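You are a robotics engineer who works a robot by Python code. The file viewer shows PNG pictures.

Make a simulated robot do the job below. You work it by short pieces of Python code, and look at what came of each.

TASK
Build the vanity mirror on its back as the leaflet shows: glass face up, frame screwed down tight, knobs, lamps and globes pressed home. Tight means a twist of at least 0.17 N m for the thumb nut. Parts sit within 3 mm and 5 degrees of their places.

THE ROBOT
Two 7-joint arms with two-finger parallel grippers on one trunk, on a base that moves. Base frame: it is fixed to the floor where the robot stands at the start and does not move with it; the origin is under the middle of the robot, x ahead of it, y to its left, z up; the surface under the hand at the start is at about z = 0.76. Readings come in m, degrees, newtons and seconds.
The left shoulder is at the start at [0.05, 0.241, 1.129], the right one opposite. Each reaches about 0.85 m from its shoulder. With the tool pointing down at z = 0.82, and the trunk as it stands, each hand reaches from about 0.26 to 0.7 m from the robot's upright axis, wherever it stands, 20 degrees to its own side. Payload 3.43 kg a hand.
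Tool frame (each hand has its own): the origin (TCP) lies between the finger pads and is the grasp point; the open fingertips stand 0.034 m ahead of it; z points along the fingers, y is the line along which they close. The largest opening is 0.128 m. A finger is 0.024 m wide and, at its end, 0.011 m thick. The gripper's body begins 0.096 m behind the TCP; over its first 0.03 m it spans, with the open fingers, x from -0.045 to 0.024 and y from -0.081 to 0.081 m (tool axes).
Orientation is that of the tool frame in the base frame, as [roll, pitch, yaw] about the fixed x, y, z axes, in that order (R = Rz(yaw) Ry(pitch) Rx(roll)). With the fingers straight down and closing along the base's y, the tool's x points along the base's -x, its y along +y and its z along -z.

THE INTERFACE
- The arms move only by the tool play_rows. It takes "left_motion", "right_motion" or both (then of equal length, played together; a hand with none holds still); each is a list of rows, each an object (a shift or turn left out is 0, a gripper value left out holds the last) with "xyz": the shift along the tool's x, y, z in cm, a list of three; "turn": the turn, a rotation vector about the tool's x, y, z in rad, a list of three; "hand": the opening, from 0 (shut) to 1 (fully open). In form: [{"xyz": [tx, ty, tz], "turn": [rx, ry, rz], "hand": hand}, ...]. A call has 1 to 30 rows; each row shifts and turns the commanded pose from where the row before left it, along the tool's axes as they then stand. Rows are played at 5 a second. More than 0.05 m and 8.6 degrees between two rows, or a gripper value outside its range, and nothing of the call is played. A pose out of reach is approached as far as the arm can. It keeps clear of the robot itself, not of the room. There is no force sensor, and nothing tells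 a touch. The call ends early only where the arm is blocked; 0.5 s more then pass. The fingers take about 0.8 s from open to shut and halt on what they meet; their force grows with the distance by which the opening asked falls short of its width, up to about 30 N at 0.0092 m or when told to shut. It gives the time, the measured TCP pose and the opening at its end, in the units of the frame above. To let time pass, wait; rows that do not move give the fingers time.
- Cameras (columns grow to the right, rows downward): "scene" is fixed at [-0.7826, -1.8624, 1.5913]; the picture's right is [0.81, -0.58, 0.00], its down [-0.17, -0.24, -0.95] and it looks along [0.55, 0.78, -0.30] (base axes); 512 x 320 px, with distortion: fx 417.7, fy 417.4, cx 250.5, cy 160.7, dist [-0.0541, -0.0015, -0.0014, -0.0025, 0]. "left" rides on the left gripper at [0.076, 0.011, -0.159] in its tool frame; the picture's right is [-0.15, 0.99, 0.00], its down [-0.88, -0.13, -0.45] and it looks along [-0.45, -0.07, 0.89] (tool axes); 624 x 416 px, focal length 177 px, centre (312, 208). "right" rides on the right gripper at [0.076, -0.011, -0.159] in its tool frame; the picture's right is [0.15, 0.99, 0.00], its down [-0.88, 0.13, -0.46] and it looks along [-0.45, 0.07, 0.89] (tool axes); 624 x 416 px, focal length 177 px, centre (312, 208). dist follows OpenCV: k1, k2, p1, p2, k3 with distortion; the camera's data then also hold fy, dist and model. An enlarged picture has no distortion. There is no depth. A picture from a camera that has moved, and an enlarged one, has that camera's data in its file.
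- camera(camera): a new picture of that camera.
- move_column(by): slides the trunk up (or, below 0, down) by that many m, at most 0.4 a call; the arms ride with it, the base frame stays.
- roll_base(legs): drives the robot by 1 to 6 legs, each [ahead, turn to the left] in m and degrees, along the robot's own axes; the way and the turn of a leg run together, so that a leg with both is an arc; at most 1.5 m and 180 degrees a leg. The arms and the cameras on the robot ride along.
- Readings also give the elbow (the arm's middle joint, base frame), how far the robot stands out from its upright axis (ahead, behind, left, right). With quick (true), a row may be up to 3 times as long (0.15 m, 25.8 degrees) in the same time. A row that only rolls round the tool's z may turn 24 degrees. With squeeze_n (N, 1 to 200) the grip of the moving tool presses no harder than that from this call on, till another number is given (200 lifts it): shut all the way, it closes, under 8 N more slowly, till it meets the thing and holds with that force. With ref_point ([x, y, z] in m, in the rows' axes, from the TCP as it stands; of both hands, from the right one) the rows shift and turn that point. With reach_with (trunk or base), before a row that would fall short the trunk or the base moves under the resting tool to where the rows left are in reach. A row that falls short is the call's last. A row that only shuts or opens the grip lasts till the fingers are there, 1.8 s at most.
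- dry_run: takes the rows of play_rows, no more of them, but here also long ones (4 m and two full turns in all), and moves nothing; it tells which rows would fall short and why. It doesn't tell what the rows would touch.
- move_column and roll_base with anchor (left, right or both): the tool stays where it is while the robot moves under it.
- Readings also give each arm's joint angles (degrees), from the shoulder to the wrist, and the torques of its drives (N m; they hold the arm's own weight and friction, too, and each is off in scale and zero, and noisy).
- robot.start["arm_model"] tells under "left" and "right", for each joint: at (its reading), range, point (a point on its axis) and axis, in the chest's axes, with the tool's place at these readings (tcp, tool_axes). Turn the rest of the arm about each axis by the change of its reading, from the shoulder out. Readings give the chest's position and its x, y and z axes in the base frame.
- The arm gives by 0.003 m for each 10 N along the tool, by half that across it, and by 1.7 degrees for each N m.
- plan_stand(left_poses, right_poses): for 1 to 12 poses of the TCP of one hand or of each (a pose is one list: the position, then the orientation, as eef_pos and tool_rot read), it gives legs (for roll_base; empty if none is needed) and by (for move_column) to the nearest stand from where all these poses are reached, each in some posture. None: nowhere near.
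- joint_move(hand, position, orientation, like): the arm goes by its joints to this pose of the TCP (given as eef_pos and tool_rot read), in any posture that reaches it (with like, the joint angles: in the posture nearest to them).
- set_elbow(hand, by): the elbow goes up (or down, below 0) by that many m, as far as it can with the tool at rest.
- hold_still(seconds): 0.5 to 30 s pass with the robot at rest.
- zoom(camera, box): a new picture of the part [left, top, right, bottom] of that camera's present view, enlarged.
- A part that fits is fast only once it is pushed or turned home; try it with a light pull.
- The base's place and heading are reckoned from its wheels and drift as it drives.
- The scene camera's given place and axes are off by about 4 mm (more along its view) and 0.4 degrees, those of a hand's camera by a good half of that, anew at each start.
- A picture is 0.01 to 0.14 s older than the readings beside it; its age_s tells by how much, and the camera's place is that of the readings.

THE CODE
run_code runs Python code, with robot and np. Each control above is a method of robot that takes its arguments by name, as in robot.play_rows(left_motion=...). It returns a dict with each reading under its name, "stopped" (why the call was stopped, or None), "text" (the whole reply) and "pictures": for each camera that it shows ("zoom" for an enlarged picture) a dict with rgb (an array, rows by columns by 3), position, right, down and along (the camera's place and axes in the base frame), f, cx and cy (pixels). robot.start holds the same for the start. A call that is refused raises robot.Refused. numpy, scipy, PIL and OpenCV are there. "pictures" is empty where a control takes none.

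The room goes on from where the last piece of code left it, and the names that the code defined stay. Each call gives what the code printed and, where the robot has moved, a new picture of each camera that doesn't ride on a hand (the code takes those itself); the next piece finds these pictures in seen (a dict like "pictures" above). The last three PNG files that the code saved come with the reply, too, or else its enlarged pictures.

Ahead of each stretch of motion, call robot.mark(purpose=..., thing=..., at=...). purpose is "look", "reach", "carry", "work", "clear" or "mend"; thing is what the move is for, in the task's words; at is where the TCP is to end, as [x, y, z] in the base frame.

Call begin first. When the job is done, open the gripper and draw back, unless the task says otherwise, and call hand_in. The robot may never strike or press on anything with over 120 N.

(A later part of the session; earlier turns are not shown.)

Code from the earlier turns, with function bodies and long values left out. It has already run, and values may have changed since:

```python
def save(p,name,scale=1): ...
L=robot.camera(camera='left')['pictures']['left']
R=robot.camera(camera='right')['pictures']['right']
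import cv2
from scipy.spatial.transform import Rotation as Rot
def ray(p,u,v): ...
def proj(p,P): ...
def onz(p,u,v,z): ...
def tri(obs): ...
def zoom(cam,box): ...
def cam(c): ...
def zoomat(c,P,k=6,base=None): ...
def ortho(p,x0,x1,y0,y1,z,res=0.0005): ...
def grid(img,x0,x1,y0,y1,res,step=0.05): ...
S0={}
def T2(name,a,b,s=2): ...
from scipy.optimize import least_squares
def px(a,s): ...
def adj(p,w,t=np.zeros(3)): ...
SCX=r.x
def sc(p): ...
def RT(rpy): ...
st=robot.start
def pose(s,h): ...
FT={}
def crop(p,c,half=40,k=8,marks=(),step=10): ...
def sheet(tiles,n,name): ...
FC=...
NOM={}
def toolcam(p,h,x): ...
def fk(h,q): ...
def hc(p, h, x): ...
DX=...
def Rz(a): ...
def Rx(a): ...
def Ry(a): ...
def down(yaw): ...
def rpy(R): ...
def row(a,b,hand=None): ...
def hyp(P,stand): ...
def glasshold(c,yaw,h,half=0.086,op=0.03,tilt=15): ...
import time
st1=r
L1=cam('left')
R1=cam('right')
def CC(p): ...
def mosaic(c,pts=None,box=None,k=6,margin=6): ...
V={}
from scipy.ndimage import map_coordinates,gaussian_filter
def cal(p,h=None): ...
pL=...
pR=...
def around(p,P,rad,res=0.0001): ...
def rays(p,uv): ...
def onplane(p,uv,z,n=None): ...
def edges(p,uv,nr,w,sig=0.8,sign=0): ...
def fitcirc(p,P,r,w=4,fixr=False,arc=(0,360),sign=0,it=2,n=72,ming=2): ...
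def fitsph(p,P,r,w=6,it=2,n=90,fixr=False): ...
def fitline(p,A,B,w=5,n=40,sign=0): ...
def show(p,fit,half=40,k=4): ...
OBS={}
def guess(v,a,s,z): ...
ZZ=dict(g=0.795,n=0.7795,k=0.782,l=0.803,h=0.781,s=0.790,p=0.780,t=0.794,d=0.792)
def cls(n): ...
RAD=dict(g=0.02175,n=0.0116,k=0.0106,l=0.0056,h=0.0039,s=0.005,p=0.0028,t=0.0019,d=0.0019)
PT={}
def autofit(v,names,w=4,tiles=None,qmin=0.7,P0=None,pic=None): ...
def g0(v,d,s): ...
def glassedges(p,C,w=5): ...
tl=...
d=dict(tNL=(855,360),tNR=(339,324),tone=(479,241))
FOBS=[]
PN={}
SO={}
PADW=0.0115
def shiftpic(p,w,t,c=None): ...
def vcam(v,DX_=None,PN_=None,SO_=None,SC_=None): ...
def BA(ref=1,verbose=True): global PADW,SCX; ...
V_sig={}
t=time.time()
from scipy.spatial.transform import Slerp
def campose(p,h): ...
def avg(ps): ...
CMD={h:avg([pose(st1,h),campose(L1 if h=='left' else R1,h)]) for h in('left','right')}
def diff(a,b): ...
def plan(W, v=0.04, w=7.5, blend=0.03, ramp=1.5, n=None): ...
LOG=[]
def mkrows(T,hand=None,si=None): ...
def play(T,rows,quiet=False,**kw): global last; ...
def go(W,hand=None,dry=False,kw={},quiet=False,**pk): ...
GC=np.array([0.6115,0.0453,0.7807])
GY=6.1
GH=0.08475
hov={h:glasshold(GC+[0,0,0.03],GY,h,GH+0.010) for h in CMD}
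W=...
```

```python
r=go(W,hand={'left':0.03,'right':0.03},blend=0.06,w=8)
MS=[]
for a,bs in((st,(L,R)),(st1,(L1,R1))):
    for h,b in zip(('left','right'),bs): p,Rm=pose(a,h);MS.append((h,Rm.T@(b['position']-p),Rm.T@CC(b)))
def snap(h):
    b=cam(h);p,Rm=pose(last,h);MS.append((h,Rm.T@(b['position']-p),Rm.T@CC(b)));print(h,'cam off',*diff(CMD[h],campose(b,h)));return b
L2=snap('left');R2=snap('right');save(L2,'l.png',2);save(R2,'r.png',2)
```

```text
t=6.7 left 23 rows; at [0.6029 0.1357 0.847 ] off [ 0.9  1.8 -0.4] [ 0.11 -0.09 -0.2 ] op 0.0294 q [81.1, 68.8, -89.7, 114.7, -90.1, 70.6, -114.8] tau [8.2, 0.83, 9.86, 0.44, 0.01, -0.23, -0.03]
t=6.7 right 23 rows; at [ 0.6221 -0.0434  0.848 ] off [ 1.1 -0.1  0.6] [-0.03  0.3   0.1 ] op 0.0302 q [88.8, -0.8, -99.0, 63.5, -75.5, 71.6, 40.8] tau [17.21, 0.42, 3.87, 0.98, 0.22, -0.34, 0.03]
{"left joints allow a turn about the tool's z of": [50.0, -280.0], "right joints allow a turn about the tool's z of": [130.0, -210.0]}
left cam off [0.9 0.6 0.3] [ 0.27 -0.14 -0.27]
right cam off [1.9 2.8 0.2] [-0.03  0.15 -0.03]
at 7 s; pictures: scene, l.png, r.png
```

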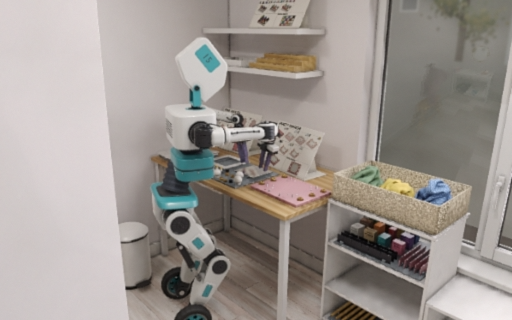

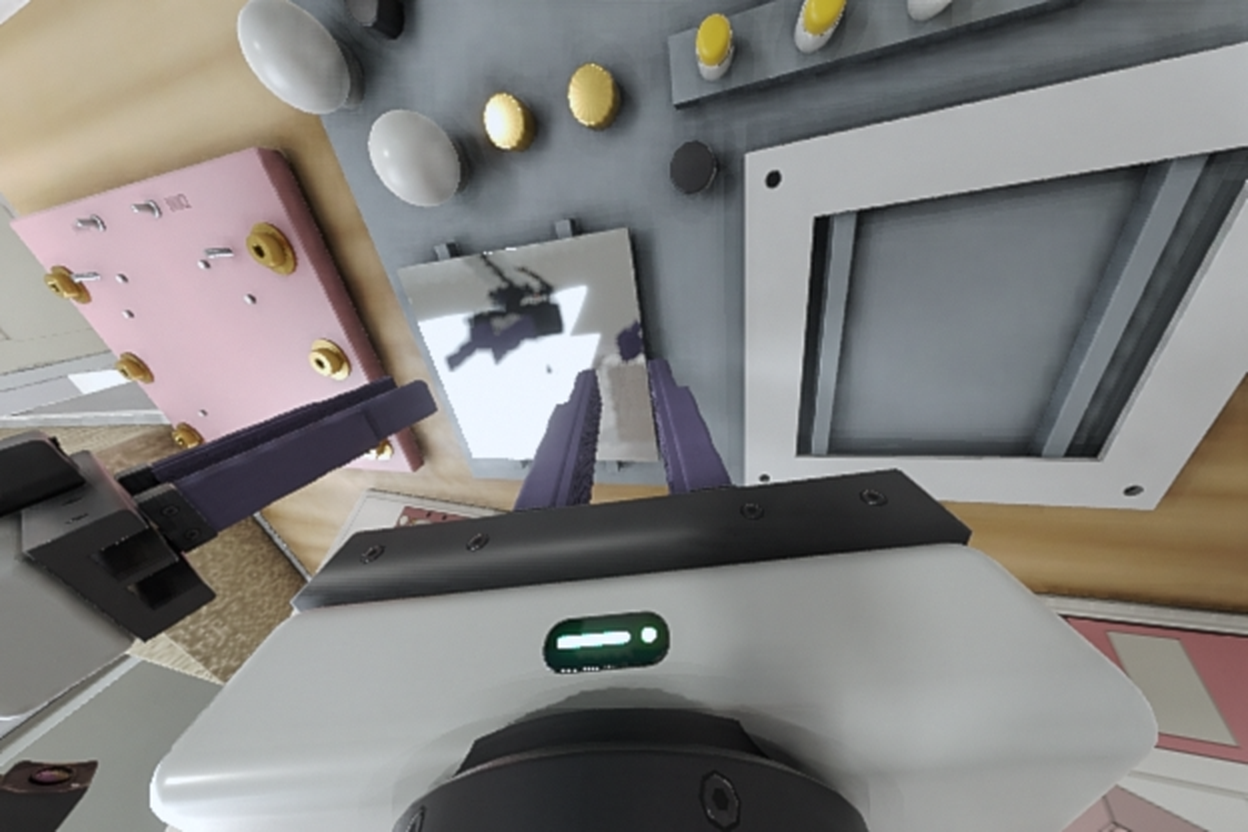

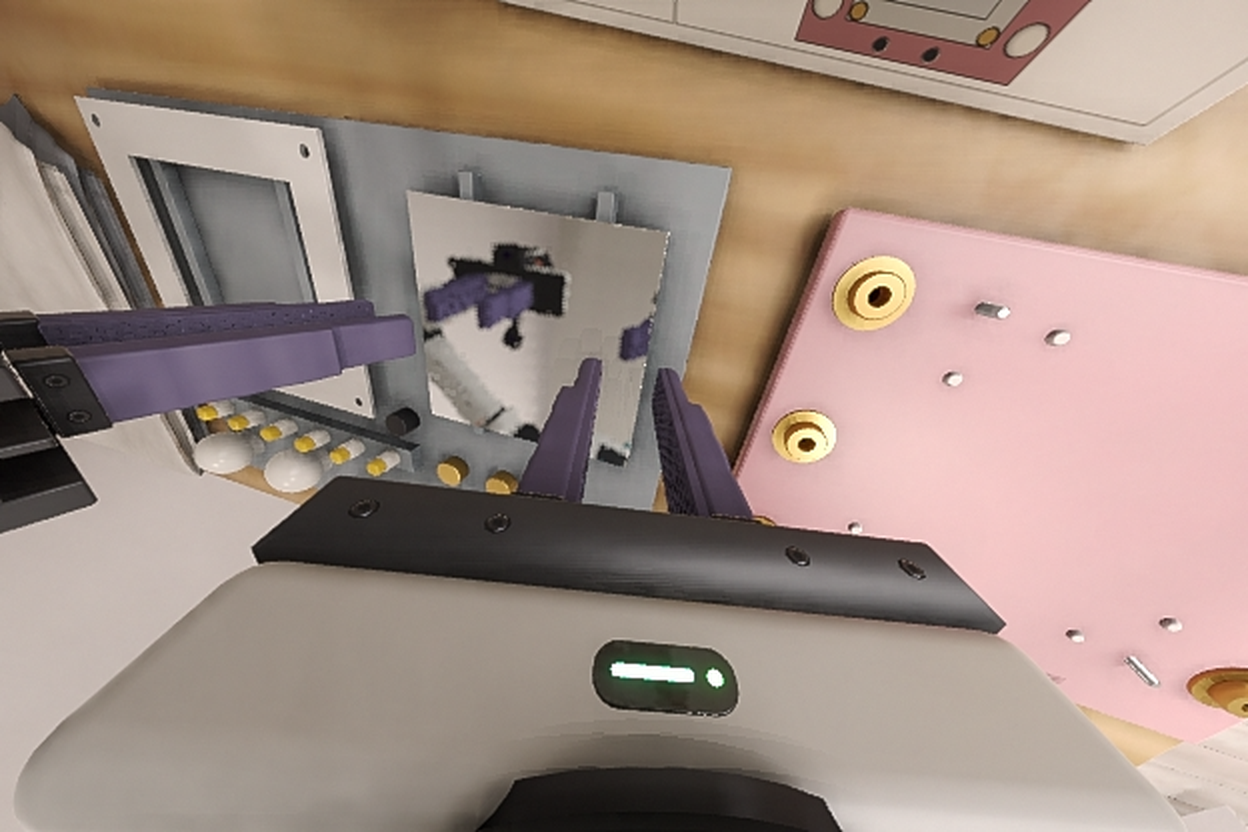

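```python
def addview(name,h,box,stand=1):
    m=mosaic(h,box=box);m.update(h=h,stand=stand,pose=name,cmd=CMD[h],read=pose(last,h),op=last[h+'_opening']);V[name]=m;return m
addview('L2','left',[0,0,600,262]);addview('R2','right',[30,40,623,350])
tl=[]
autofit('L2',['g2','n3','n4','k2','hNR','hFR','hFL','sNL','sML','sMR','pLN','pNL','pNR','pRN','pRF','tNL','dim','tone'],8,tl,qmin=.5)
autofit('R2',['g5','g6','n4','k2','hNR','hFR','hFL','sFL','sML','pLN','pLF','pFL','tFL','pFR','pRF','tFR'],8,tl,qmin=.5)
sheet(tl,9,'a.png')
```

```text
low L2 sMR 0.35
low L2 pNR 0.19
low L2 pRN 0.25
low L2 pRF 0.35
low L2 tNL 0.28
low L2 dim 0.19
low L2 tone 0.39
low R2 hFR 0.33
low R2 hFL 0.14
low R2 sFL 0.25
low R2 sML 0.47
low R2 pLN 0.42
low R2 pLF 0.17
low R2 pFL 0.36
low R2 tFL 0.21
numpy/_core/fromnumeric.py:3860: RuntimeWarning: Mean of empty slice.
  return _methods._mean(a, axis=axis, dtype=dtype,
numpy/_core/_methods.py:144: RuntimeWarning: invalid value encountered in scalar divide
  ret = ret.dtype.type(ret / rcount)
low R2 pFR nan
low R2 pRF nan
low R2 tFR nan
at 7 s; pictures: a.png
```

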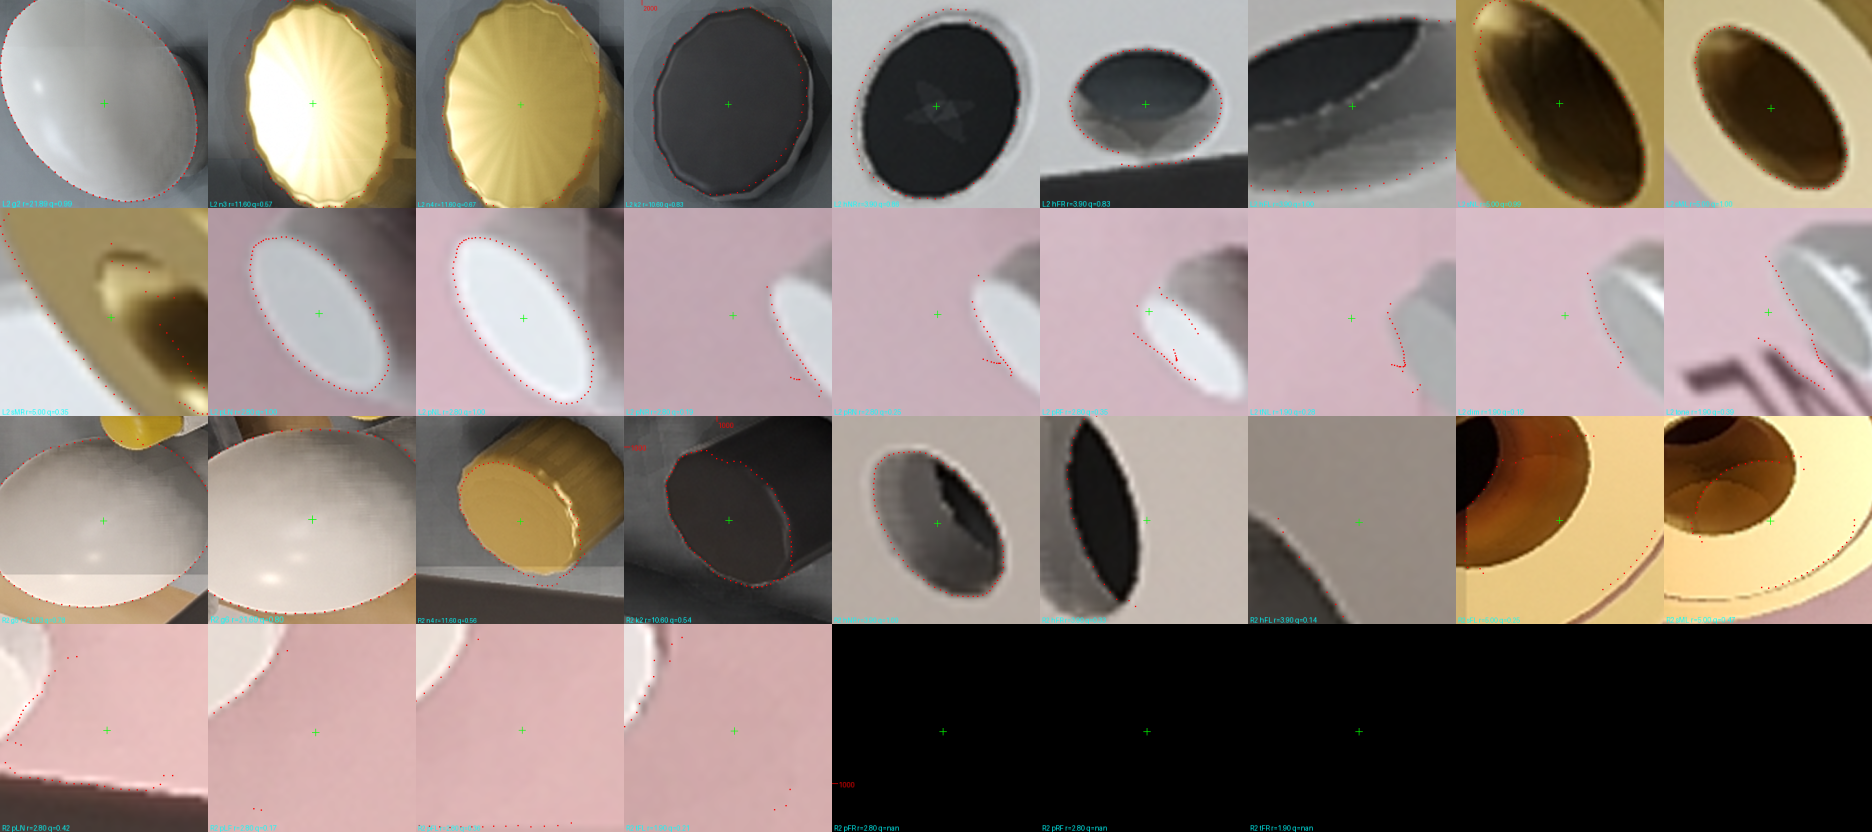

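```python
import warnings;warnings.filterwarnings('ignore')
for k in list(OBS):
    if k[0] in('L2','R2'): del OBS[k]
def coarse(p,P,r,rng=0.007):
    res=max(r/14,0.00015);m=r+rng+4*res;x0,x1,y0,y1=P[0]-m,P[0]+m,P[1]-m,P[1]+m
    im=gaussian_filter(ortho(p,x0,x1,y0,y1,P[2],res).astype(np.float32),(1,1,0));gy,gx=np.gradient(im,axis=(0,1))
    n=int((r+rng+4*res)/res);k=int(rng/res);th=np.linspace(0,2*np.pi,48,endpoint=False);sc_=np.zeros((2*k+1,2*k+1))
    for t in th:
        g=np.sqrt(np.minimum(np.linalg.norm(gx*np.cos(t)+gy*np.sin(t),axis=-1),12));i=int(round(m/res+r/res*np.sin(t)));j=int(round(m/res+r/res*np.cos(t)))
        sc_+=g[i-k:i+k+1,j-k:j+k+1]
    i,j=np.unravel_index(sc_.argmax(),sc_.shape);return np.array([P[0]-(i-k)*res,P[1]-(j-k)*res,P[2]])
def autofit(v,names,w=3,tiles=None,qmin=0.7,P0=None,rng=0.006):
    p=vcam(v);out={}
    for n in names:
        t=cls(n);P=np.array((P0 or PT)[n]);uv=proj(p,P)
        if not(5<uv[0]<p['rgb'].shape[1]-5 and 5<uv[1]<p['rgb'].shape[0]-5):print('out',n);continue
        try: ft=fitsph(p,P,RAD[t],14,it=3) if t=='g' else fitcirc(p,coarse(p,P,RAD[t],rng) if rng else P,RAD[t],w=w,fixr=True)
        except Exception as e: print(v,n,'fail',e);continue
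        ft['n']=v+' '+n
        if tiles is not None:
            hf=int(max(14,1.3*np.abs(ft['E']-ft['uv']).max())) if len(ft['E']) else 20;tiles.append(cv2.resize(show(p,ft,hf,max(1,int(round(104/hf)))),(208,208),interpolation=cv2.INTER_AREA))
        if ft['q']>=qmin: OBS[v,n]=ft['uv'];out[n]=ft
        else: print('low',v,n,round(ft['q'],2))
    return out
tl=[]
autofit('L2',['g2','n3','n4','k2','hNR','hFR','hFL','sNL','sML','sMR','pLN','pNL','pNR','pRN','pRF','tNL','dim','tone'],3,tl,qmin=.5)
autofit('R2',['g5','g6','n4','k2','hNR','hFR','hFL','sFL','sML','pLN','pLF','pFL','tFL'],3,tl,qmin=.5)
sheet(tl,9,'a.png')
for m in MS: print(m[0],m[1],Rot.from_matrix(NOM[m[0]][1].T@m[2]).as_rotvec(degrees=True))
```

```text
low R2 k2 0.44
left [ 0.0746  0.0107 -0.1583] [ 0. -0.  0.]
right [ 0.0772 -0.0109 -0.1609] [ 0. -0.  0.]
left [ 0.0754  0.01   -0.1584] [-0.1861 -0.0334 -0.0164]
right [ 0.0762 -0.0104 -0.1598] [ 0.1043 -0.0118  0.1547]
left [ 0.0762  0.0094 -0.1594] [-0.0247  0.0984  0.1505]
right [ 0.0766 -0.0136 -0.1582] [ 0.1767 -0.0058  0.0975]
at 7 s; pictures: a.png
```

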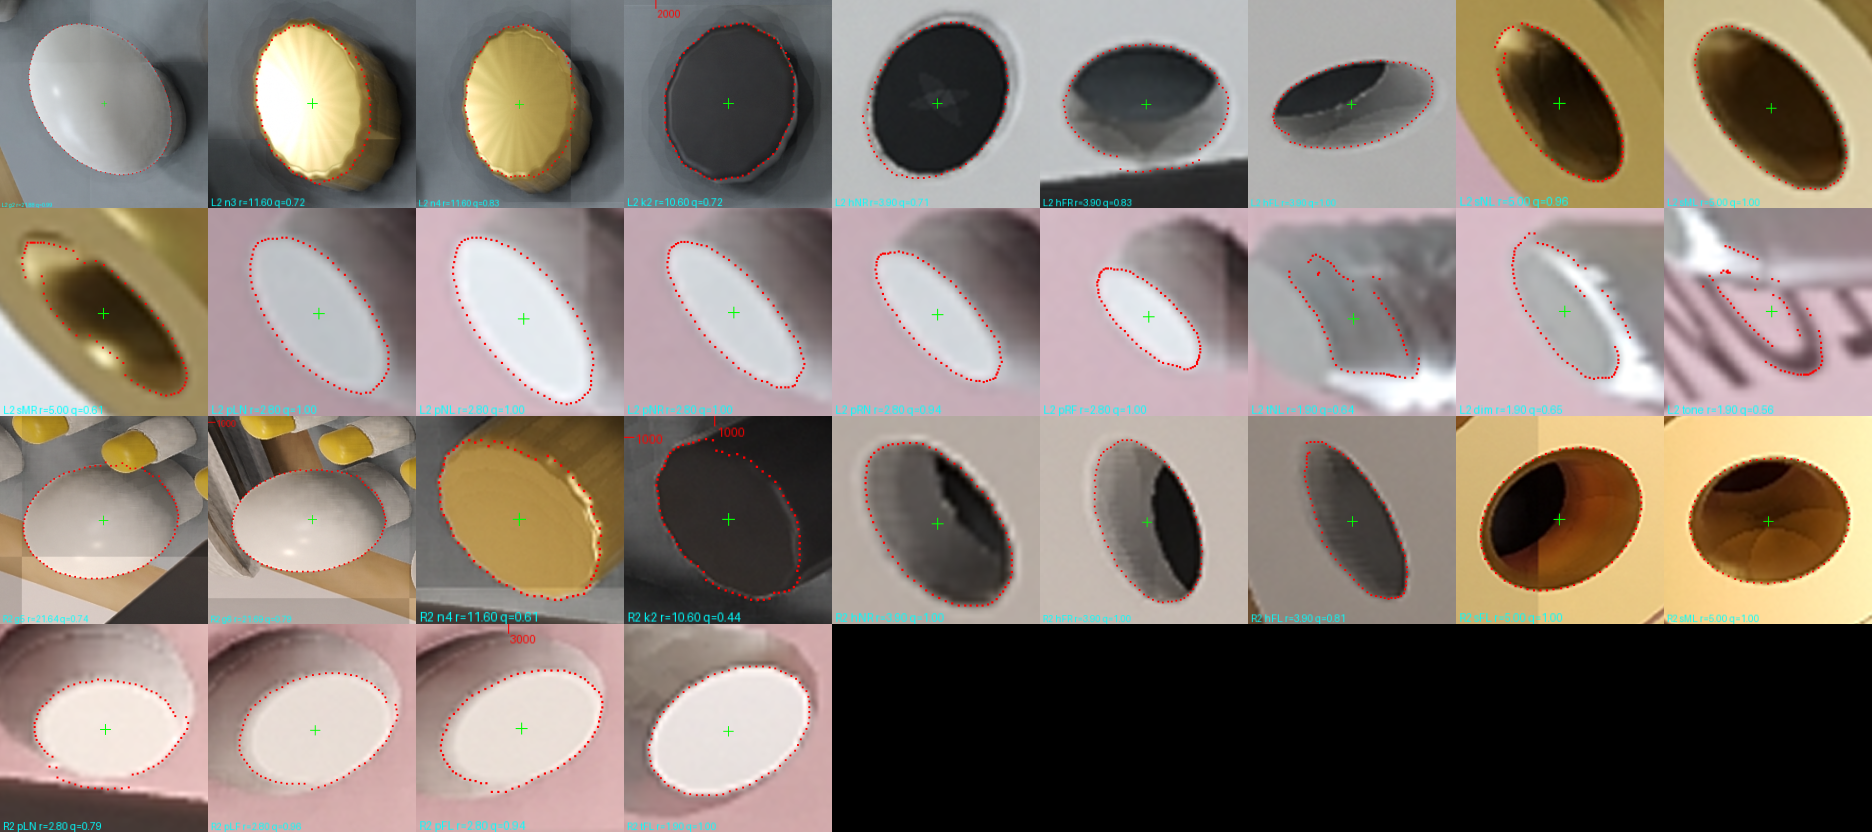

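```python
for n in('tNL','tone','dim','sMR'): OBS.pop(('L2',n),None)
def setnom():
    mir=np.diag([1,-1,1.]);ts=[];Cs=[]
    for h,t,C in MS:
        if h=='right': t=mir@t;C=mir@C@np.diag([-1,1,1.])
        ts.append(t);Cs.append(C)
    C=Rot.from_matrix(np.array(Cs)).mean().as_matrix();phi=np.arctan2(-C[0,0],C[1,0]);tau=np.arccos(C[2,2])
    rt=np.array([-np.sin(phi),np.cos(phi),0]);al=np.array([-np.sin(tau)*np.cos(phi),-np.sin(tau)*np.sin(phi),np.cos(tau)]);C=np.stack([rt,np.cross(al,rt),al],1)
    t=np.array([0.076,0.011,-0.159]);print('mount',np.degrees([phi,tau]),np.mean(ts,0))
    NOM['left']=(t,C);NOM['right']=(mir@t,mir@C@np.diag([-1,1,1.]))
setnom()
def setpose(p,h,P):
    t,C=NOM[h];p['position']=P[0]+P[1]@t;p['right'],p['down'],p['along']=(P[1]@C).T
def fuse(v,read):
    p=V[v];h=p['h'];p.setdefault('raw',{k:p[k] for k in('position','right','down','along')});p['tcp']=avg([campose(p['raw'],h),read]);setpose(p,h,p['tcp'])
for v,s in(('Rm',st),('Rp',st),('Lm',st),('L1',st1),('R1',st1),('L2',last),('R2',last)): fuse(v,pose(s,V[v]['h']))
for k in('R0','L0','L1','R1','L2','R2'): V_sig[k]=(0.0012,0.0007)
BA()
tl=[];GN=['gNR','gNL','gFL','gFR']
for v in('L2','R2'):
    for n in GN: c=proj(vcam(v),PT[n]);tl.append(crop(V[v],c,20,8,[c]))
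for v in('L2','R2'):
    h=V[v]['h'];q=toolcam(V[v],h,DX[h])
    for sy in(-1,1):
        for sx in(1,-1): c=proj(q,[sx*PADW,sy*V[v]['op']/2,0.034]);tl.append(crop(V[v],c,20,8,[c]));print(v,sy,sx,c)
sheet(tl,4,'a.png')
```

```text
mount [ 8.444  27.0339] [ 0.076   0.0108 -0.1592]
cost 53.22535744879275 DX {'left': array([ 1.01,  2.72,  1.06, -0.63, -0.03,  0.47]), 'right': array([ 1.07, -1.57, -0.82, -1.99, -0.66,  6.94])} SC [-0.0034 -0.0012  0.0018  0.0126 -0.0089 -0.0033] pw 0.011570157580185012
SO {0: array([-0.0001,  0.001 ,  0.0097])}
{'L0': array([ 0.5,  0.2, -0.2, -0. ,  0.2, -0.6]), 'L1': array([-0.2, -0.5, -0. ,  0.2,  0.6,  0.2]), 'L2': array([ 0.1,  1. , -0.3, -0.8, -0.2,  0.5]), 'R0': array([-0. , -0.2,  0.4,  0. , -0.2,  0. ]), 'R1': array([ 0.7,  0.4, -0.2, -0.2,  0.7, -0. ]), 'R2': array([-0.6, -0.1, -0.3,  0.7, -1. , -0. ])}
{'G': np.float64(0.7797), 'd': np.float64(0.7896), 'g': np.float64(0.7921), 'h': np.float64(0.7801), 'k': np.float64(0.7824), 'l': np.float64(0.803), 'n': np.float64(0.7792), 'p': np.float64(0.7815), 's': np.float64(0.7901), 't': np.float64(0.7937)}
L1 rms 0.34 {}
L2 rms 0.25 {}
Lm rms 0.51 {'n1': 1.1}
R1 rms 0.29 {}
R2 rms 0.16 {}
Rm rms 0.33 {}
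Rp rms 0.11 {}
Sb rms 0.46 {}
Sm rms 0.67 {'hFL': 0.9, 'gNL': 1.1, 'gFL': 1.5}
L2 -1 1 [1788.3371 1104.2518]
L2 -1 -1 [1809.3883 1213.2791]
L2 1 1 [1941.9062 1082.3193]
L2 1 -1 [1955.5679 1193.4015]
R2 -1 1 [1630.5747  840.0806]
R2 -1 -1 [1616.0061  954.8323]
R2 1 1 [1793.4241  863.3648]
R2 1 -1 [1770.7857  975.8489]
at 7 s; pictures: a.png
```

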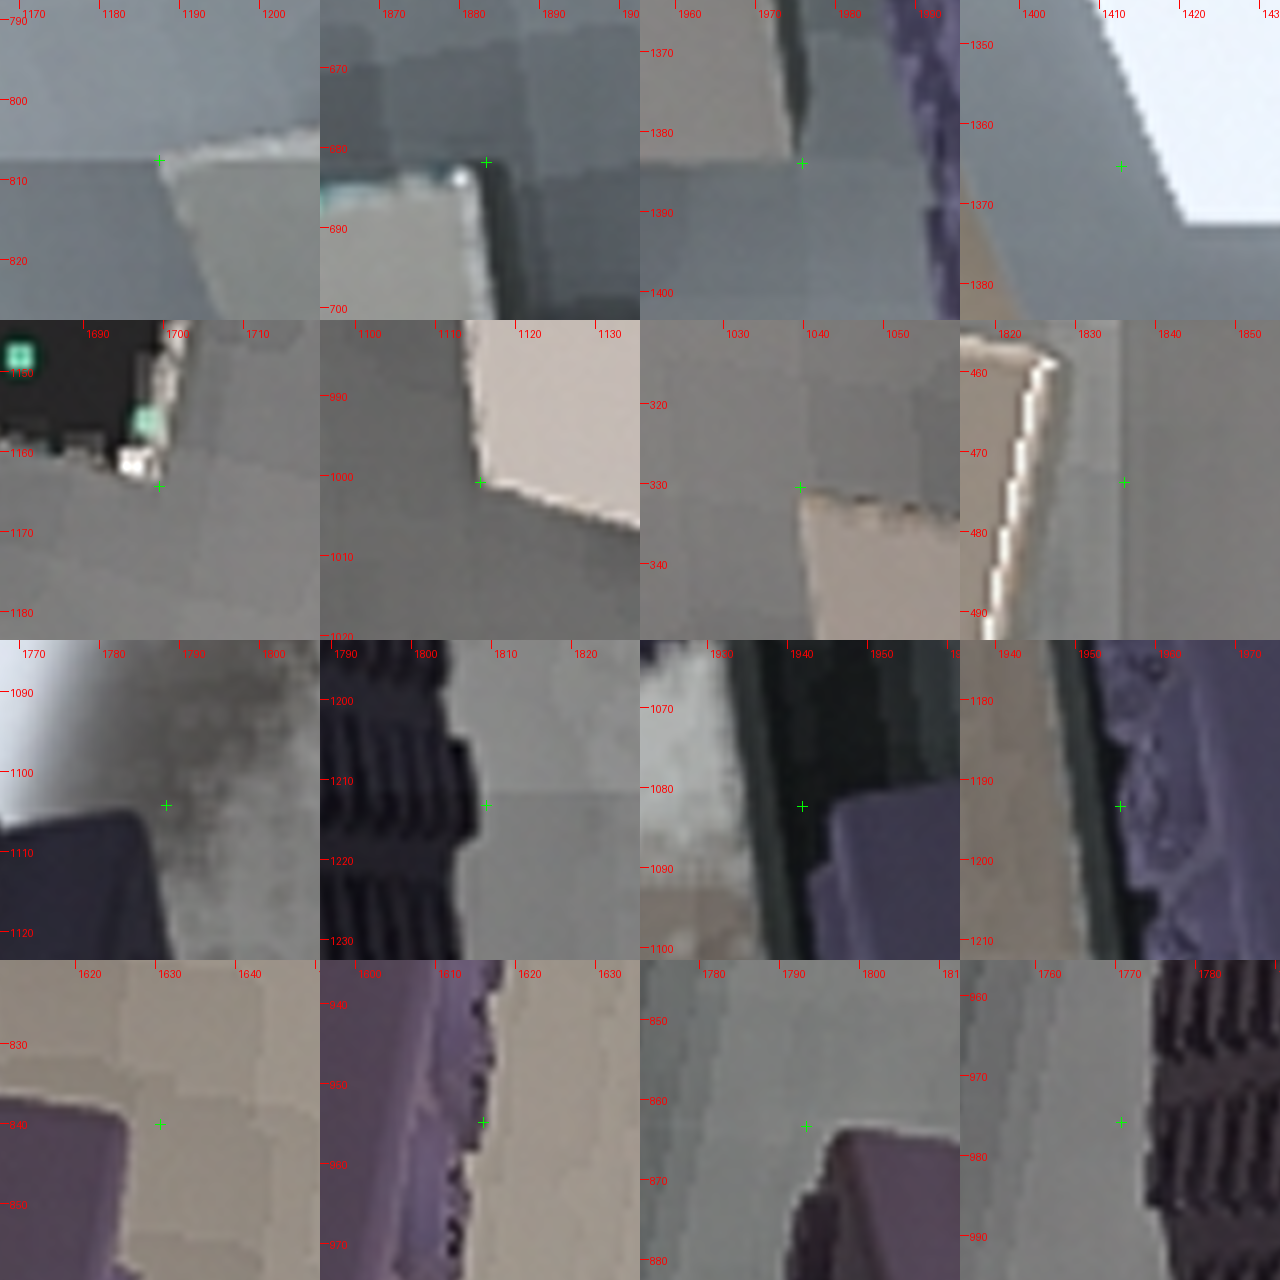

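```python
for n,a in dict(gNR=(1187.3,807.6),gNL=(1881.8,682),gFL=(1975,1383.8),gFR=(1420.8,1372.6)).items():OBS['L2',n]=np.array(a)
for n,a in dict(gNR=(1699.3,1164),gNL=(1115.8,1001.2),gFL=(1039.3,331),gFR=(1828,458.3)).items():OBS['R2',n]=np.array(a)
FB=list(FOBS)
for v,sy,c in(('L2',-1,(1785,1104.8)),('L2',1,(1945.3,1081.4)),('R2',-1,(1626.8,838.7)),('R2',1,(1797.3,863.3))):
    FB.append((V[v]['h'],{k:V[v][k] for k in('f','cx','cy')},1,sy*0.015,np.array(c)))
for dy in(0.0,0.0004,0.0008,0.0006):
    FOBS=[(h,p,sx,y+np.sign(y)*dy,c) for h,p,sx,y,c in FB];BA(verbose=dy==0.0006)
    print(dy,np.round([proj(toolcam(p,h,DX[h]),[sx*PADW,y,0.034])-c for h,p,sx,y,c in FOBS],1).ravel())
def tcp_true(v):
    q=vcam(v);h=V[v]['h'];t=toolcam(V[v],h,DX[h]);R=CC(q)@CC(t).T;return q['position']-R@t['position'],R
for v in('L2','R2'): print(v,'true - cmd',*diff(V[v]['cmd'],tcp_true(v)))
def rect(names,z=None):
    NR,NL,FL,FR=[PT[n] for n in names];c=(NR+NL+FL+FR)/4;ex=(FL+FR-NL-NR)/2;ey=(NL+FL-NR-FR)/2
    return c,(np.degrees(np.arctan2(ex[1],ex[0]))+np.degrees(np.arctan2(-ey[0],ey[1])))/2,np.linalg.norm(ex),np.linalg.norm(ey)
print('glass',rect(GN));print('frame',rect(['hNR','hNL','hFL','hFR']));print('studs',rect(['tNR','tNL','tFL','tFR']));print('pegs',rect(['pRN','pLN','pLF','pRF']),rect(['pNR','pNL','pFL','pFR']))
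z=zoomat('scene',[0.61,0.03,0.79],8);save(z,'a.png',2.5)
```

```text
0.0 [ 0.1  0.3 -0.4 -0.1 -0.2 -0.9  0.5  0.8 -0.1 -0.  -1.  -0.1  0.7 -0.3
  0.1 -0.2  1.7 -0.5 -1.8  0.5  4.2  1.1 -4.2 -0.3]
0.0004 [ 0.3  0.3 -0.3 -0.2 -0.3 -0.8  0.3  0.7  0.1 -0.  -0.9 -0.1  0.5 -0.3
 -0.  -0.3  0.2 -0.2 -0.2  0.3  2.6  0.9 -2.6 -0.1]
0.0008 [ 0.4  0.3 -0.1 -0.3 -0.5 -0.8  0.1  0.7  0.3  0.  -0.7 -0.2  0.4 -0.3
 -0.1 -0.4 -1.3 -0.   1.3  0.1  1.1  0.6 -1.1  0.1]
cost 67.51208890251503 DX {'left': array([ 1.24,  2.62,  1.02, -0.61,  0.2 , -1.47]), 'right': array([ 1.12, -1.48, -0.83, -2.03, -0.46,  5.22])} SC [-0.0033 -0.002   0.0019  0.0104 -0.0112 -0.0022] pw 0.011696886173477168
SO {0: array([-0.0001,  0.0012,  0.0098])}
{'L0': array([ 0.5,  0.2, -0.2, -0. ,  0.2, -0.6]), 'L1': array([-0.3, -0.7,  0. ,  0.3,  0.6,  0.2]), 'L2': array([ 0. ,  1. , -0.2, -0.3, -0.3,  0.3]), 'R0': array([-0.2, -0.3,  0.4,  0. , -0.2,  0.2]), 'R1': array([ 0.5,  0.4, -0.2, -0.1,  0.6,  0.1]), 'R2': array([-0.7,  0.1, -0.3, -0. , -0.7, -0.1])}
{'G': np.float64(0.7811), 'd': np.float64(0.7909), 'g': np.float64(0.7934), 'h': np.float64(0.7813), 'k': np.float64(0.7836), 'l': np.float64(0.803), 'n': np.float64(0.7804), 'p': np.float64(0.7828), 's': np.float64(0.7914), 't': np.float64(0.795)}
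L1 rms 0.35 {'n4': 1.0}
L2 rms 0.28 {}
Lm rms 0.51 {'n1': 1.1}
R1 rms 0.30 {}
R2 rms 0.20 {}
Rm rms 0.33 {}
Rp rms 0.11 {}
Sb rms 0.47 {}
Sm rms 0.72 {'hFL': 1.0, 'gNL': 1.1, 'gFR': 1.0, 'gFL': 1.5}
0.0006 [ 0.3  0.3 -0.2 -0.2 -0.4 -0.8  0.2  0.7  0.2 -0.  -0.8 -0.1  0.5 -0.3
 -0.1 -0.3 -0.6 -0.1  0.6  0.2  1.8  0.7 -1.8  0. ]
L2 true - cmd [0.3 0.8 0.1] [ 0.15 -0.02 -0.23]
R2 true - cmd [1.4 0.4 0.3] [-0.08  0.25  0.08]
glass (array([0.6114, 0.0472, 0.7811]), np.float64(6.233553419582793), np.float64(0.15955348013055273), np.float64(0.1697511583288909))
frame (array([0.5855, 0.3024, 0.7813]), np.float64(6.257041600976887), np.float64(0.1815826870176172), np.float64(0.1918775270646576))
studs (array([ 0.6232, -0.2909,  0.795 ]), np.float64(4.393833283868725), np.float64(0.18190360740671283), np.float64(0.1915314673199917))
pegs (array([ 0.6231, -0.291 ,  0.7828]), np.float64(4.38218538989819), np.float64(0.10982597093070365), np.float64(0.17969395300481372)) (array([ 0.6231, -0.291 ,  0.7828]), np.float64(4.376082165594193), np.float64(0.16975215748457856), np.float64(0.11978094609559951))
at 7 s; pictures: a.png
```

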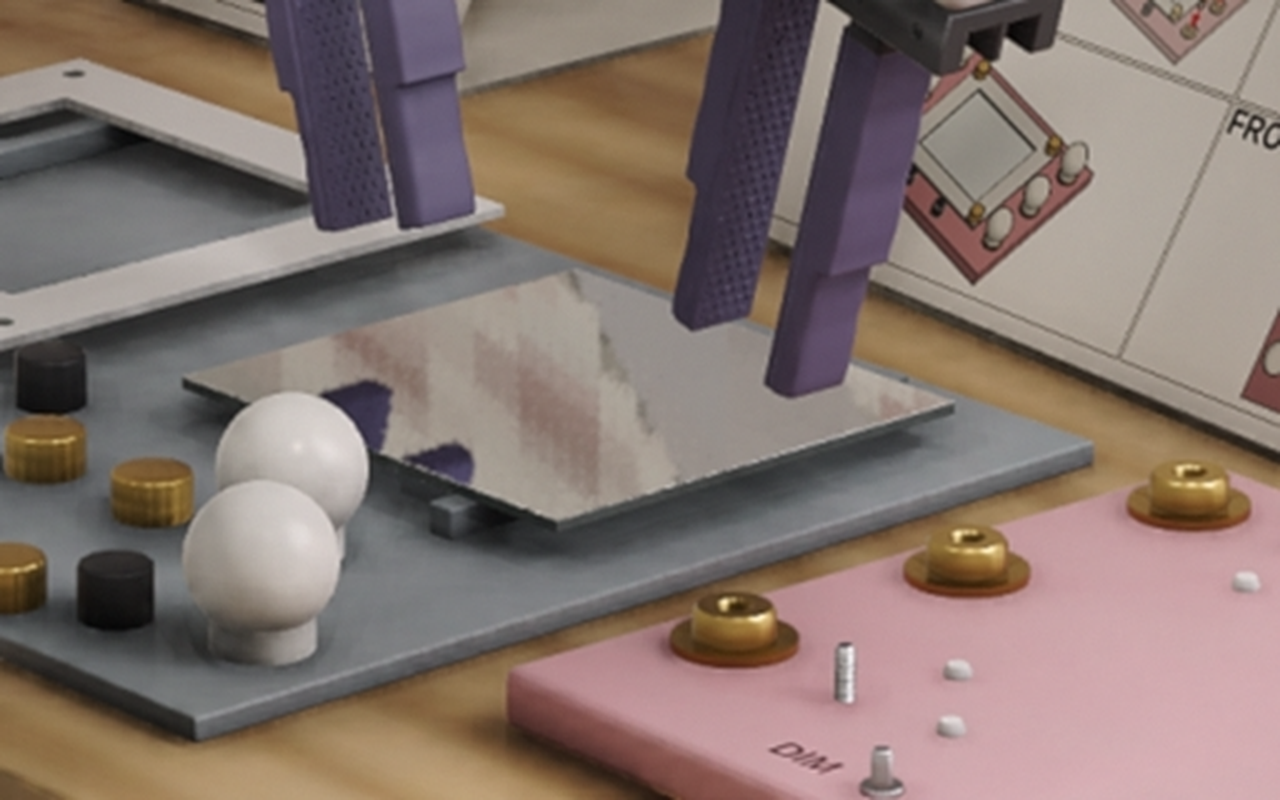

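```python
FB=FB[:8]
for v,sy,c in(('L2',-1,(1785,1104.8)),('L2',1,(1945.3,1081.4)),('R2',-1,(1626.8,838.7)),('R2',1,(1797.3,863.3))):
    FB.append((V[v]['h'],{k:V[v][k] for k in('f','cx','cy')},1,sy*V[v]['op']/2,np.array(c)))
FOBS=[(h,p,sx,y+np.sign(y)*0.0008,c) for h,p,sx,y,c in FB];BA()
tl=[]
for v,o in(('L2','R2'),('R2','L2')):
    P,Rm=tcp_true(o);op=V[o]['op']
    pts=[P+Rm@np.array([sx*PADW,sy*(op/2+0.0008),0.034]) for sy in(-1,1) for sx in(-1,1)]
    uv=proj(vcam(v),np.array(pts));tl.append(crop(V[v],uv.mean(0),110,4,list(uv),step=20))
sheet(tl,2,'a.png')
for v in('L2','R2'): print(v,'true - cmd',*diff(V[v]['cmd'],tcp_true(v)))
print('glass',rect(GN));print('pegs',rect(['pRN','pLN','pLF','pRF']))
```

```text
cost 57.4006118629673 DX {'left': array([ 1.24,  2.64,  1.02, -0.62,  0.26, -2.06]), 'right': array([ 1.19, -1.43, -0.83, -2.05, -0.37,  4.52])} SC [-0.0033 -0.002   0.002   0.0099 -0.0121 -0.0015] pw 0.01173241830482557
SO {0: array([-0.    ,  0.0012,  0.0098])}
{'L0': array([ 0.5,  0.2, -0.2, -0. ,  0.2, -0.6]), 'L1': array([-0.3, -0.8,  0. ,  0.3,  0.6,  0.2]), 'L2': array([ 0. ,  1. , -0.2, -0.1, -0.4,  0.3]), 'R0': array([-0.2, -0.3,  0.4,  0. , -0.2,  0.2]), 'R1': array([ 0.5,  0.3, -0.2, -0. ,  0.5,  0.1]), 'R2': array([-0.7,  0.2, -0.3, -0.3, -0.6, -0.2])}
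{'G': np.float64(0.7815), 'd': np.float64(0.7913), 'g': np.float64(0.7938), 'h': np.float64(0.7818), 'k': np.float64(0.7841), 'l': np.float64(0.803), 'n': np.float64(0.7808), 'p': np.float64(0.7833), 's': np.float64(0.7918), 't': np.float64(0.7954)}
L1 rms 0.35 {'n4': 1.0}
L2 rms 0.28 {}
Lm rms 0.50 {'n1': 1.1}
R1 rms 0.30 {}
R2 rms 0.20 {}
Rm rms 0.33 {}
Rp rms 0.11 {}
Sb rms 0.47 {}
Sm rms 0.72 {'hFL': 1.0, 'gNL': 1.1, 'gFR': 1.0, 'gFL': 1.5}
L2 true - cmd [0.5 0.8 0.1] [ 0.15 -0.02 -0.23]
R2 true - cmd [1.2 0.5 0.2] [-0.08  0.26  0.08]
glass (array([0.6113, 0.0473, 0.7815]), np.float64(6.234107564692465), np.float64(0.15963542231353126), np.float64(0.16983685216152114))
pegs (array([ 0.6231, -0.2911,  0.7833]), np.float64(4.382052590444883), np.float64(0.10988319545242292), np.float64(0.179788003302996))
at 7 s; pictures: a.png
```

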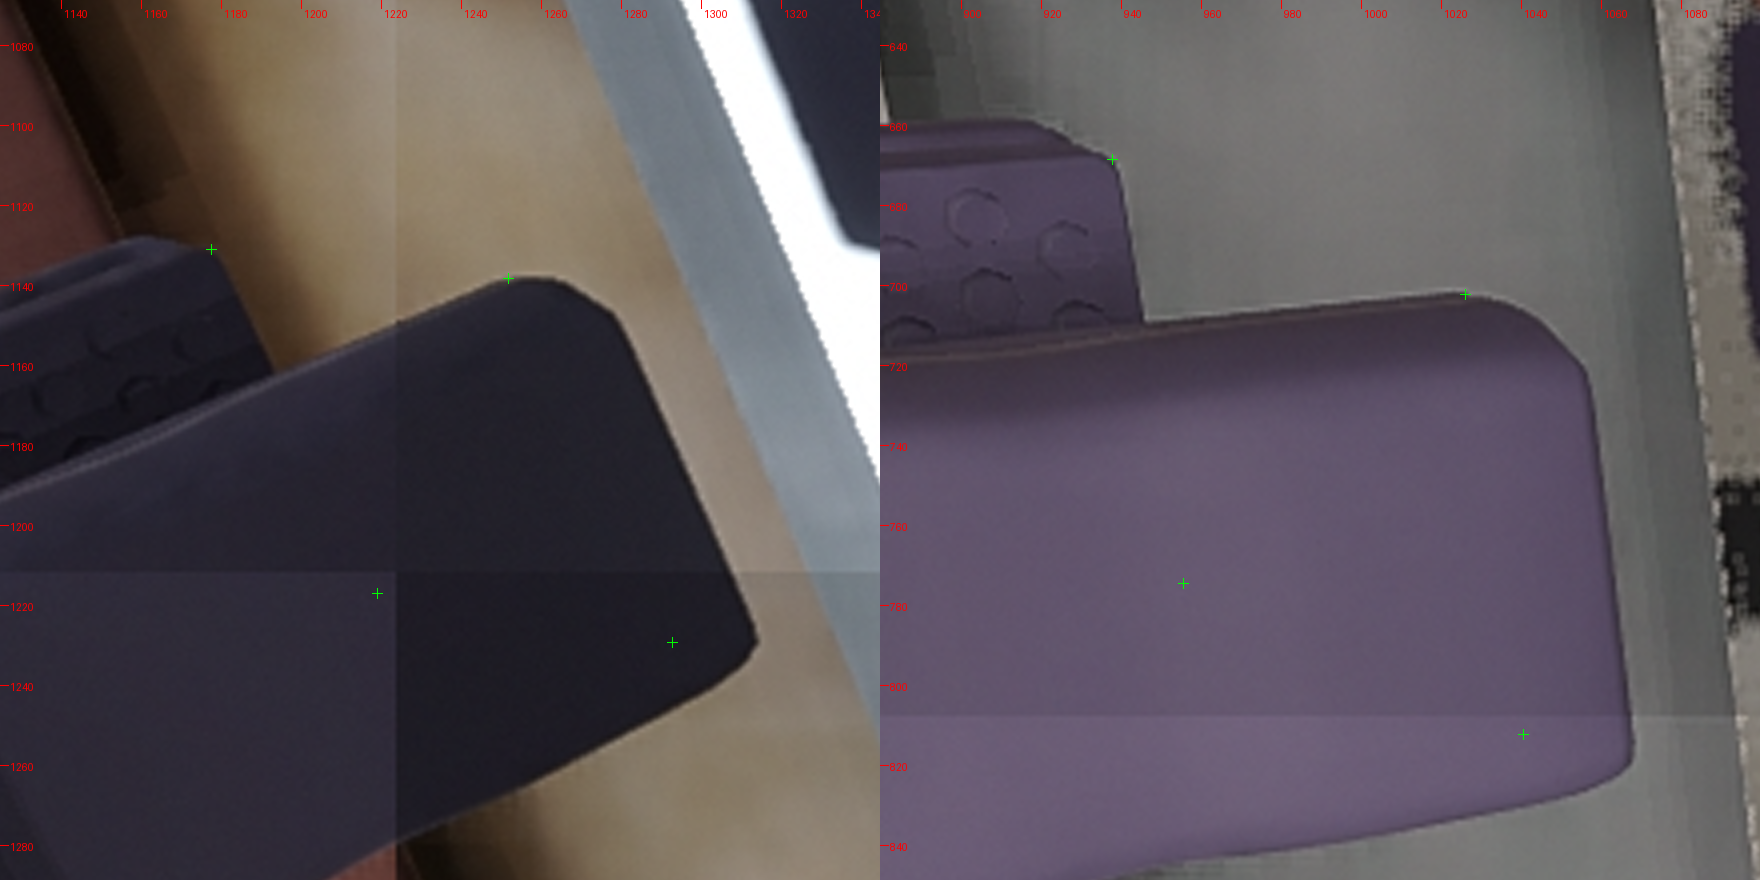

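```python
CMD['left']=tcp_true('L2');CMD['right']=tcp_true('R2')
GC,GY,_,_=rect(GN);GH=0.0846;GT=GC-[0,0,0.0045]
W={h:[glasshold(GT,GY,h,GH+0.006),glasshold(GT,GY,h,GH-0.003)] for h in CMD}
robot.mark(purpose='reach',thing='glass',at=[float(v) for v in W['right'][-1][0]])
r=go(W,v=[0.012,0.003],blend=0.003)
L3=snap('left');R3=snap('right')
za=zoomat('left',GC+Rz(GY)@[0,0.085,0],6,L3);zb=zoomat('right',GC+Rz(GY)@[0,-0.085,0],6,R3)
zc=zoomat('left',GC+Rz(GY)@[0,-0.085,0],6,L3);zd=zoomat('right',GC+Rz(GY)@[0,0.085,0],6,R3)
sheet([a['rgb'] for a in(za,zb,zc,zd)],2,'a.png')
z=zoomat('scene',[0.61,0.03,0.79],8);save(z,'b.png',2.5)
```

```text
t=8.5 left 8 rows; at [0.6015 0.1254 0.8129] off [-1.6  2.7 -0.8] [0.28 0.23 0.17] op 0.0302 q [77.2, 66.1, -91.3, 113.1, -94.2, 66.6, -112.9] tau [8.7, -0.8, 11.3, 0.97, 0.47, -1.27, -0.04]
t=8.5 right 8 rows; at [ 0.6183 -0.0301  0.8136] off [-1.3 -1.9 -0.1] [-0.35 -0.44 -0.14] op 0.031 q [85.6, -2.8, -101.0, 62.2, -78.0, 68.2, 41.5] tau [15.98, -4.57, 4.57, 2.24, 1.17, -1.5, 0.07]
{"left joints allow a turn about the tool's z of": [60.0, -280.0], "right joints allow a turn about the tool's z of": [130.0, -210.0]}
left cam off [ 0.1  1.3 -0.1] [0.4 0.1 0.3]
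right cam off [-0.3 -1.3  0.9] [-0.37 -0.28  0.  ]
at 9 s; pictures: scene, a.png, b.png
```

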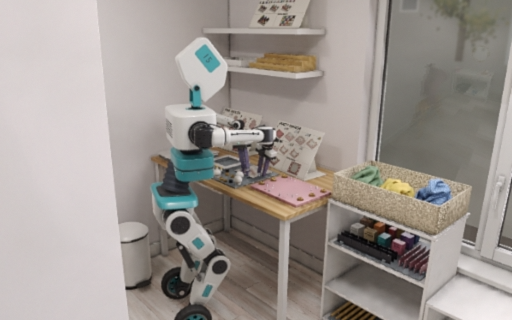

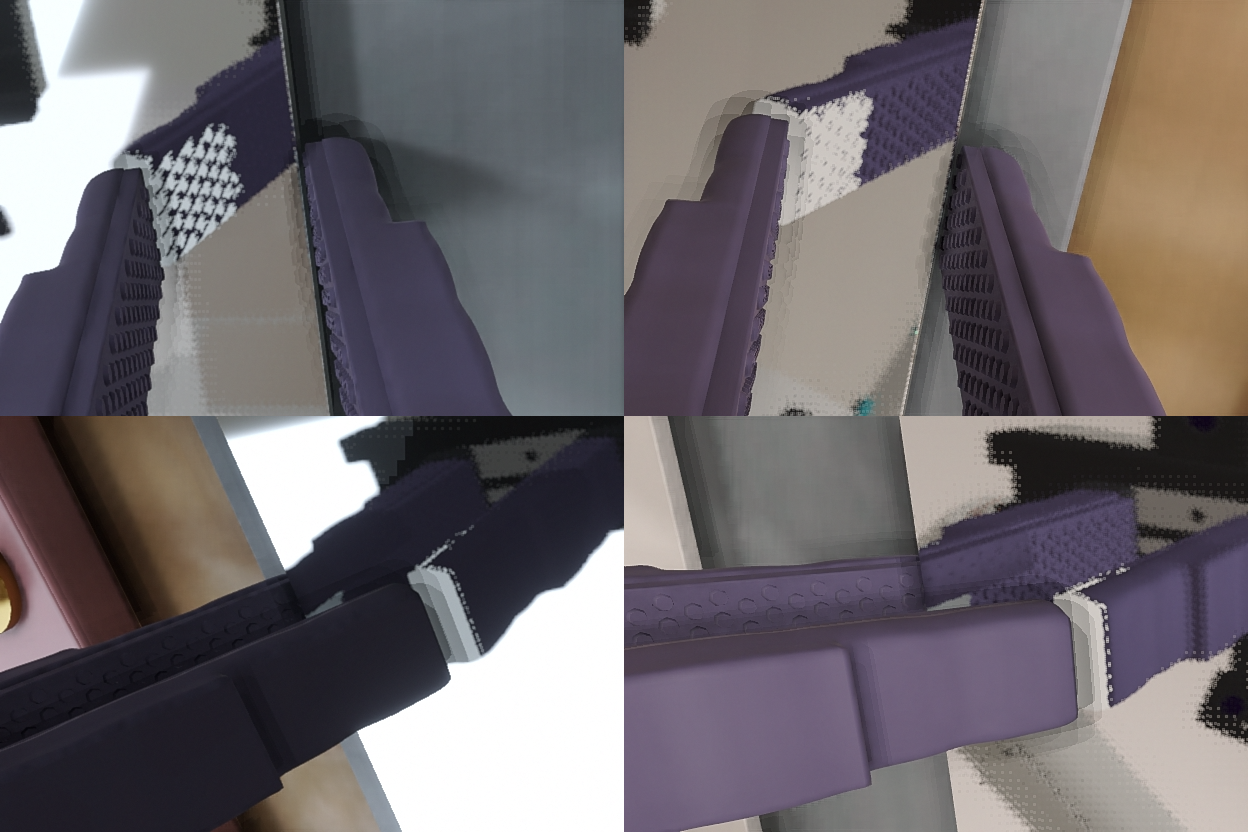

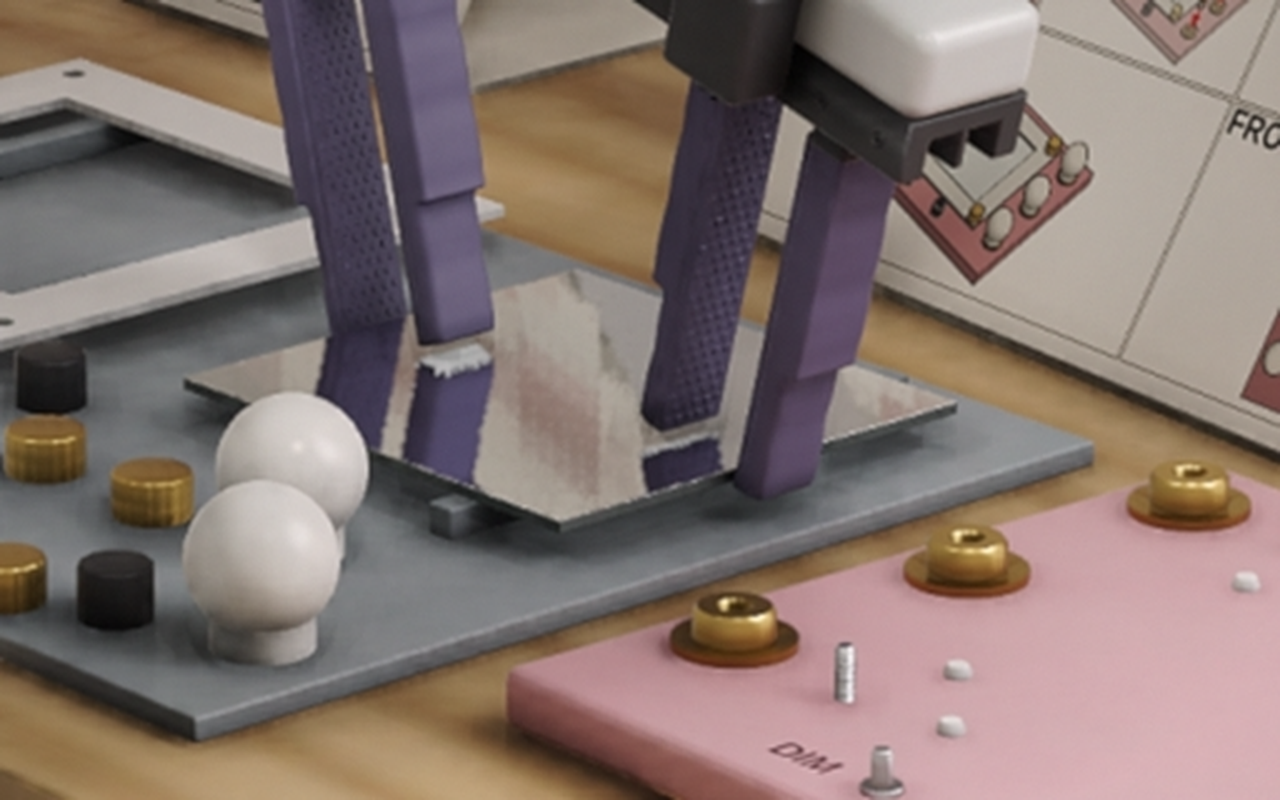

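```python
SQ=GH-0.0055
W={h:[glasshold(GT,GY,h,SQ),glasshold(GT+[0,0,0.012],GY,h,SQ)] for h in CMD}
robot.mark(purpose='carry',thing='glass',at=[float(v) for v in glasshold((0.623,-0.291,0.782),4.4,'right',SQ)[0]])
r=go(W,v=[0.002,0.005],blend=0.0005,ramp=1)
L3=snap('left');R3=snap('right')
za=zoomat('left',GC+Rz(GY)@[0,0.085,0.012],6,L3);zb=zoomat('right',GC+Rz(GY)@[0,-0.085,0.012],6,R3)
zc=zoomat('left',GC+Rz(GY)@[0,-0.085,0.012],6,L3);zd=zoomat('right',GC+Rz(GY)@[0,0.085,0.012],6,R3)
sheet([a['rgb'] for a in(za,zb,zc,zd)],2,'a.png')
z=zoomat('scene',[0.61,0.03,0.79],8);save(z,'b.png',2.5)
```

```text
t=10.0 left 5 rows; at [0.6024 0.1229 0.8244] off [-1.   2.6 -1.3] [0.67 0.28 0.26] op 0.031 q [78.3, 66.0, -90.4, 113.4, -93.2, 68.5, -112.4] tau [10.25, -1.88, 12.87, 1.62, 0.62, -1.7, -0.07]
t=10.0 right 5 rows; at [ 0.6205 -0.03    0.8234] off [ 1.2 -4.3 -2.3] [-0.94 -0.6  -0.14] op 0.0316 q [86.9, -3.0, -100.6, 62.5, -77.7, 69.3, 42.1] tau [16.85, -7.1, 5.64, 3.73, 2.2, -2.31, 0.08]
{"left joints allow a turn about the tool's z of": [60.0, -280.0], "right joints allow a turn about the tool's z of": [130.0, -210.0]}
left cam off [-0.2  2.9 -1.2] [0.55 0.11 0.27]
right cam off [ 0.9 -3.3 -1.6] [-0.93 -0.43 -0.23]
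at 10 s; pictures: scene, a.png, b.png
```

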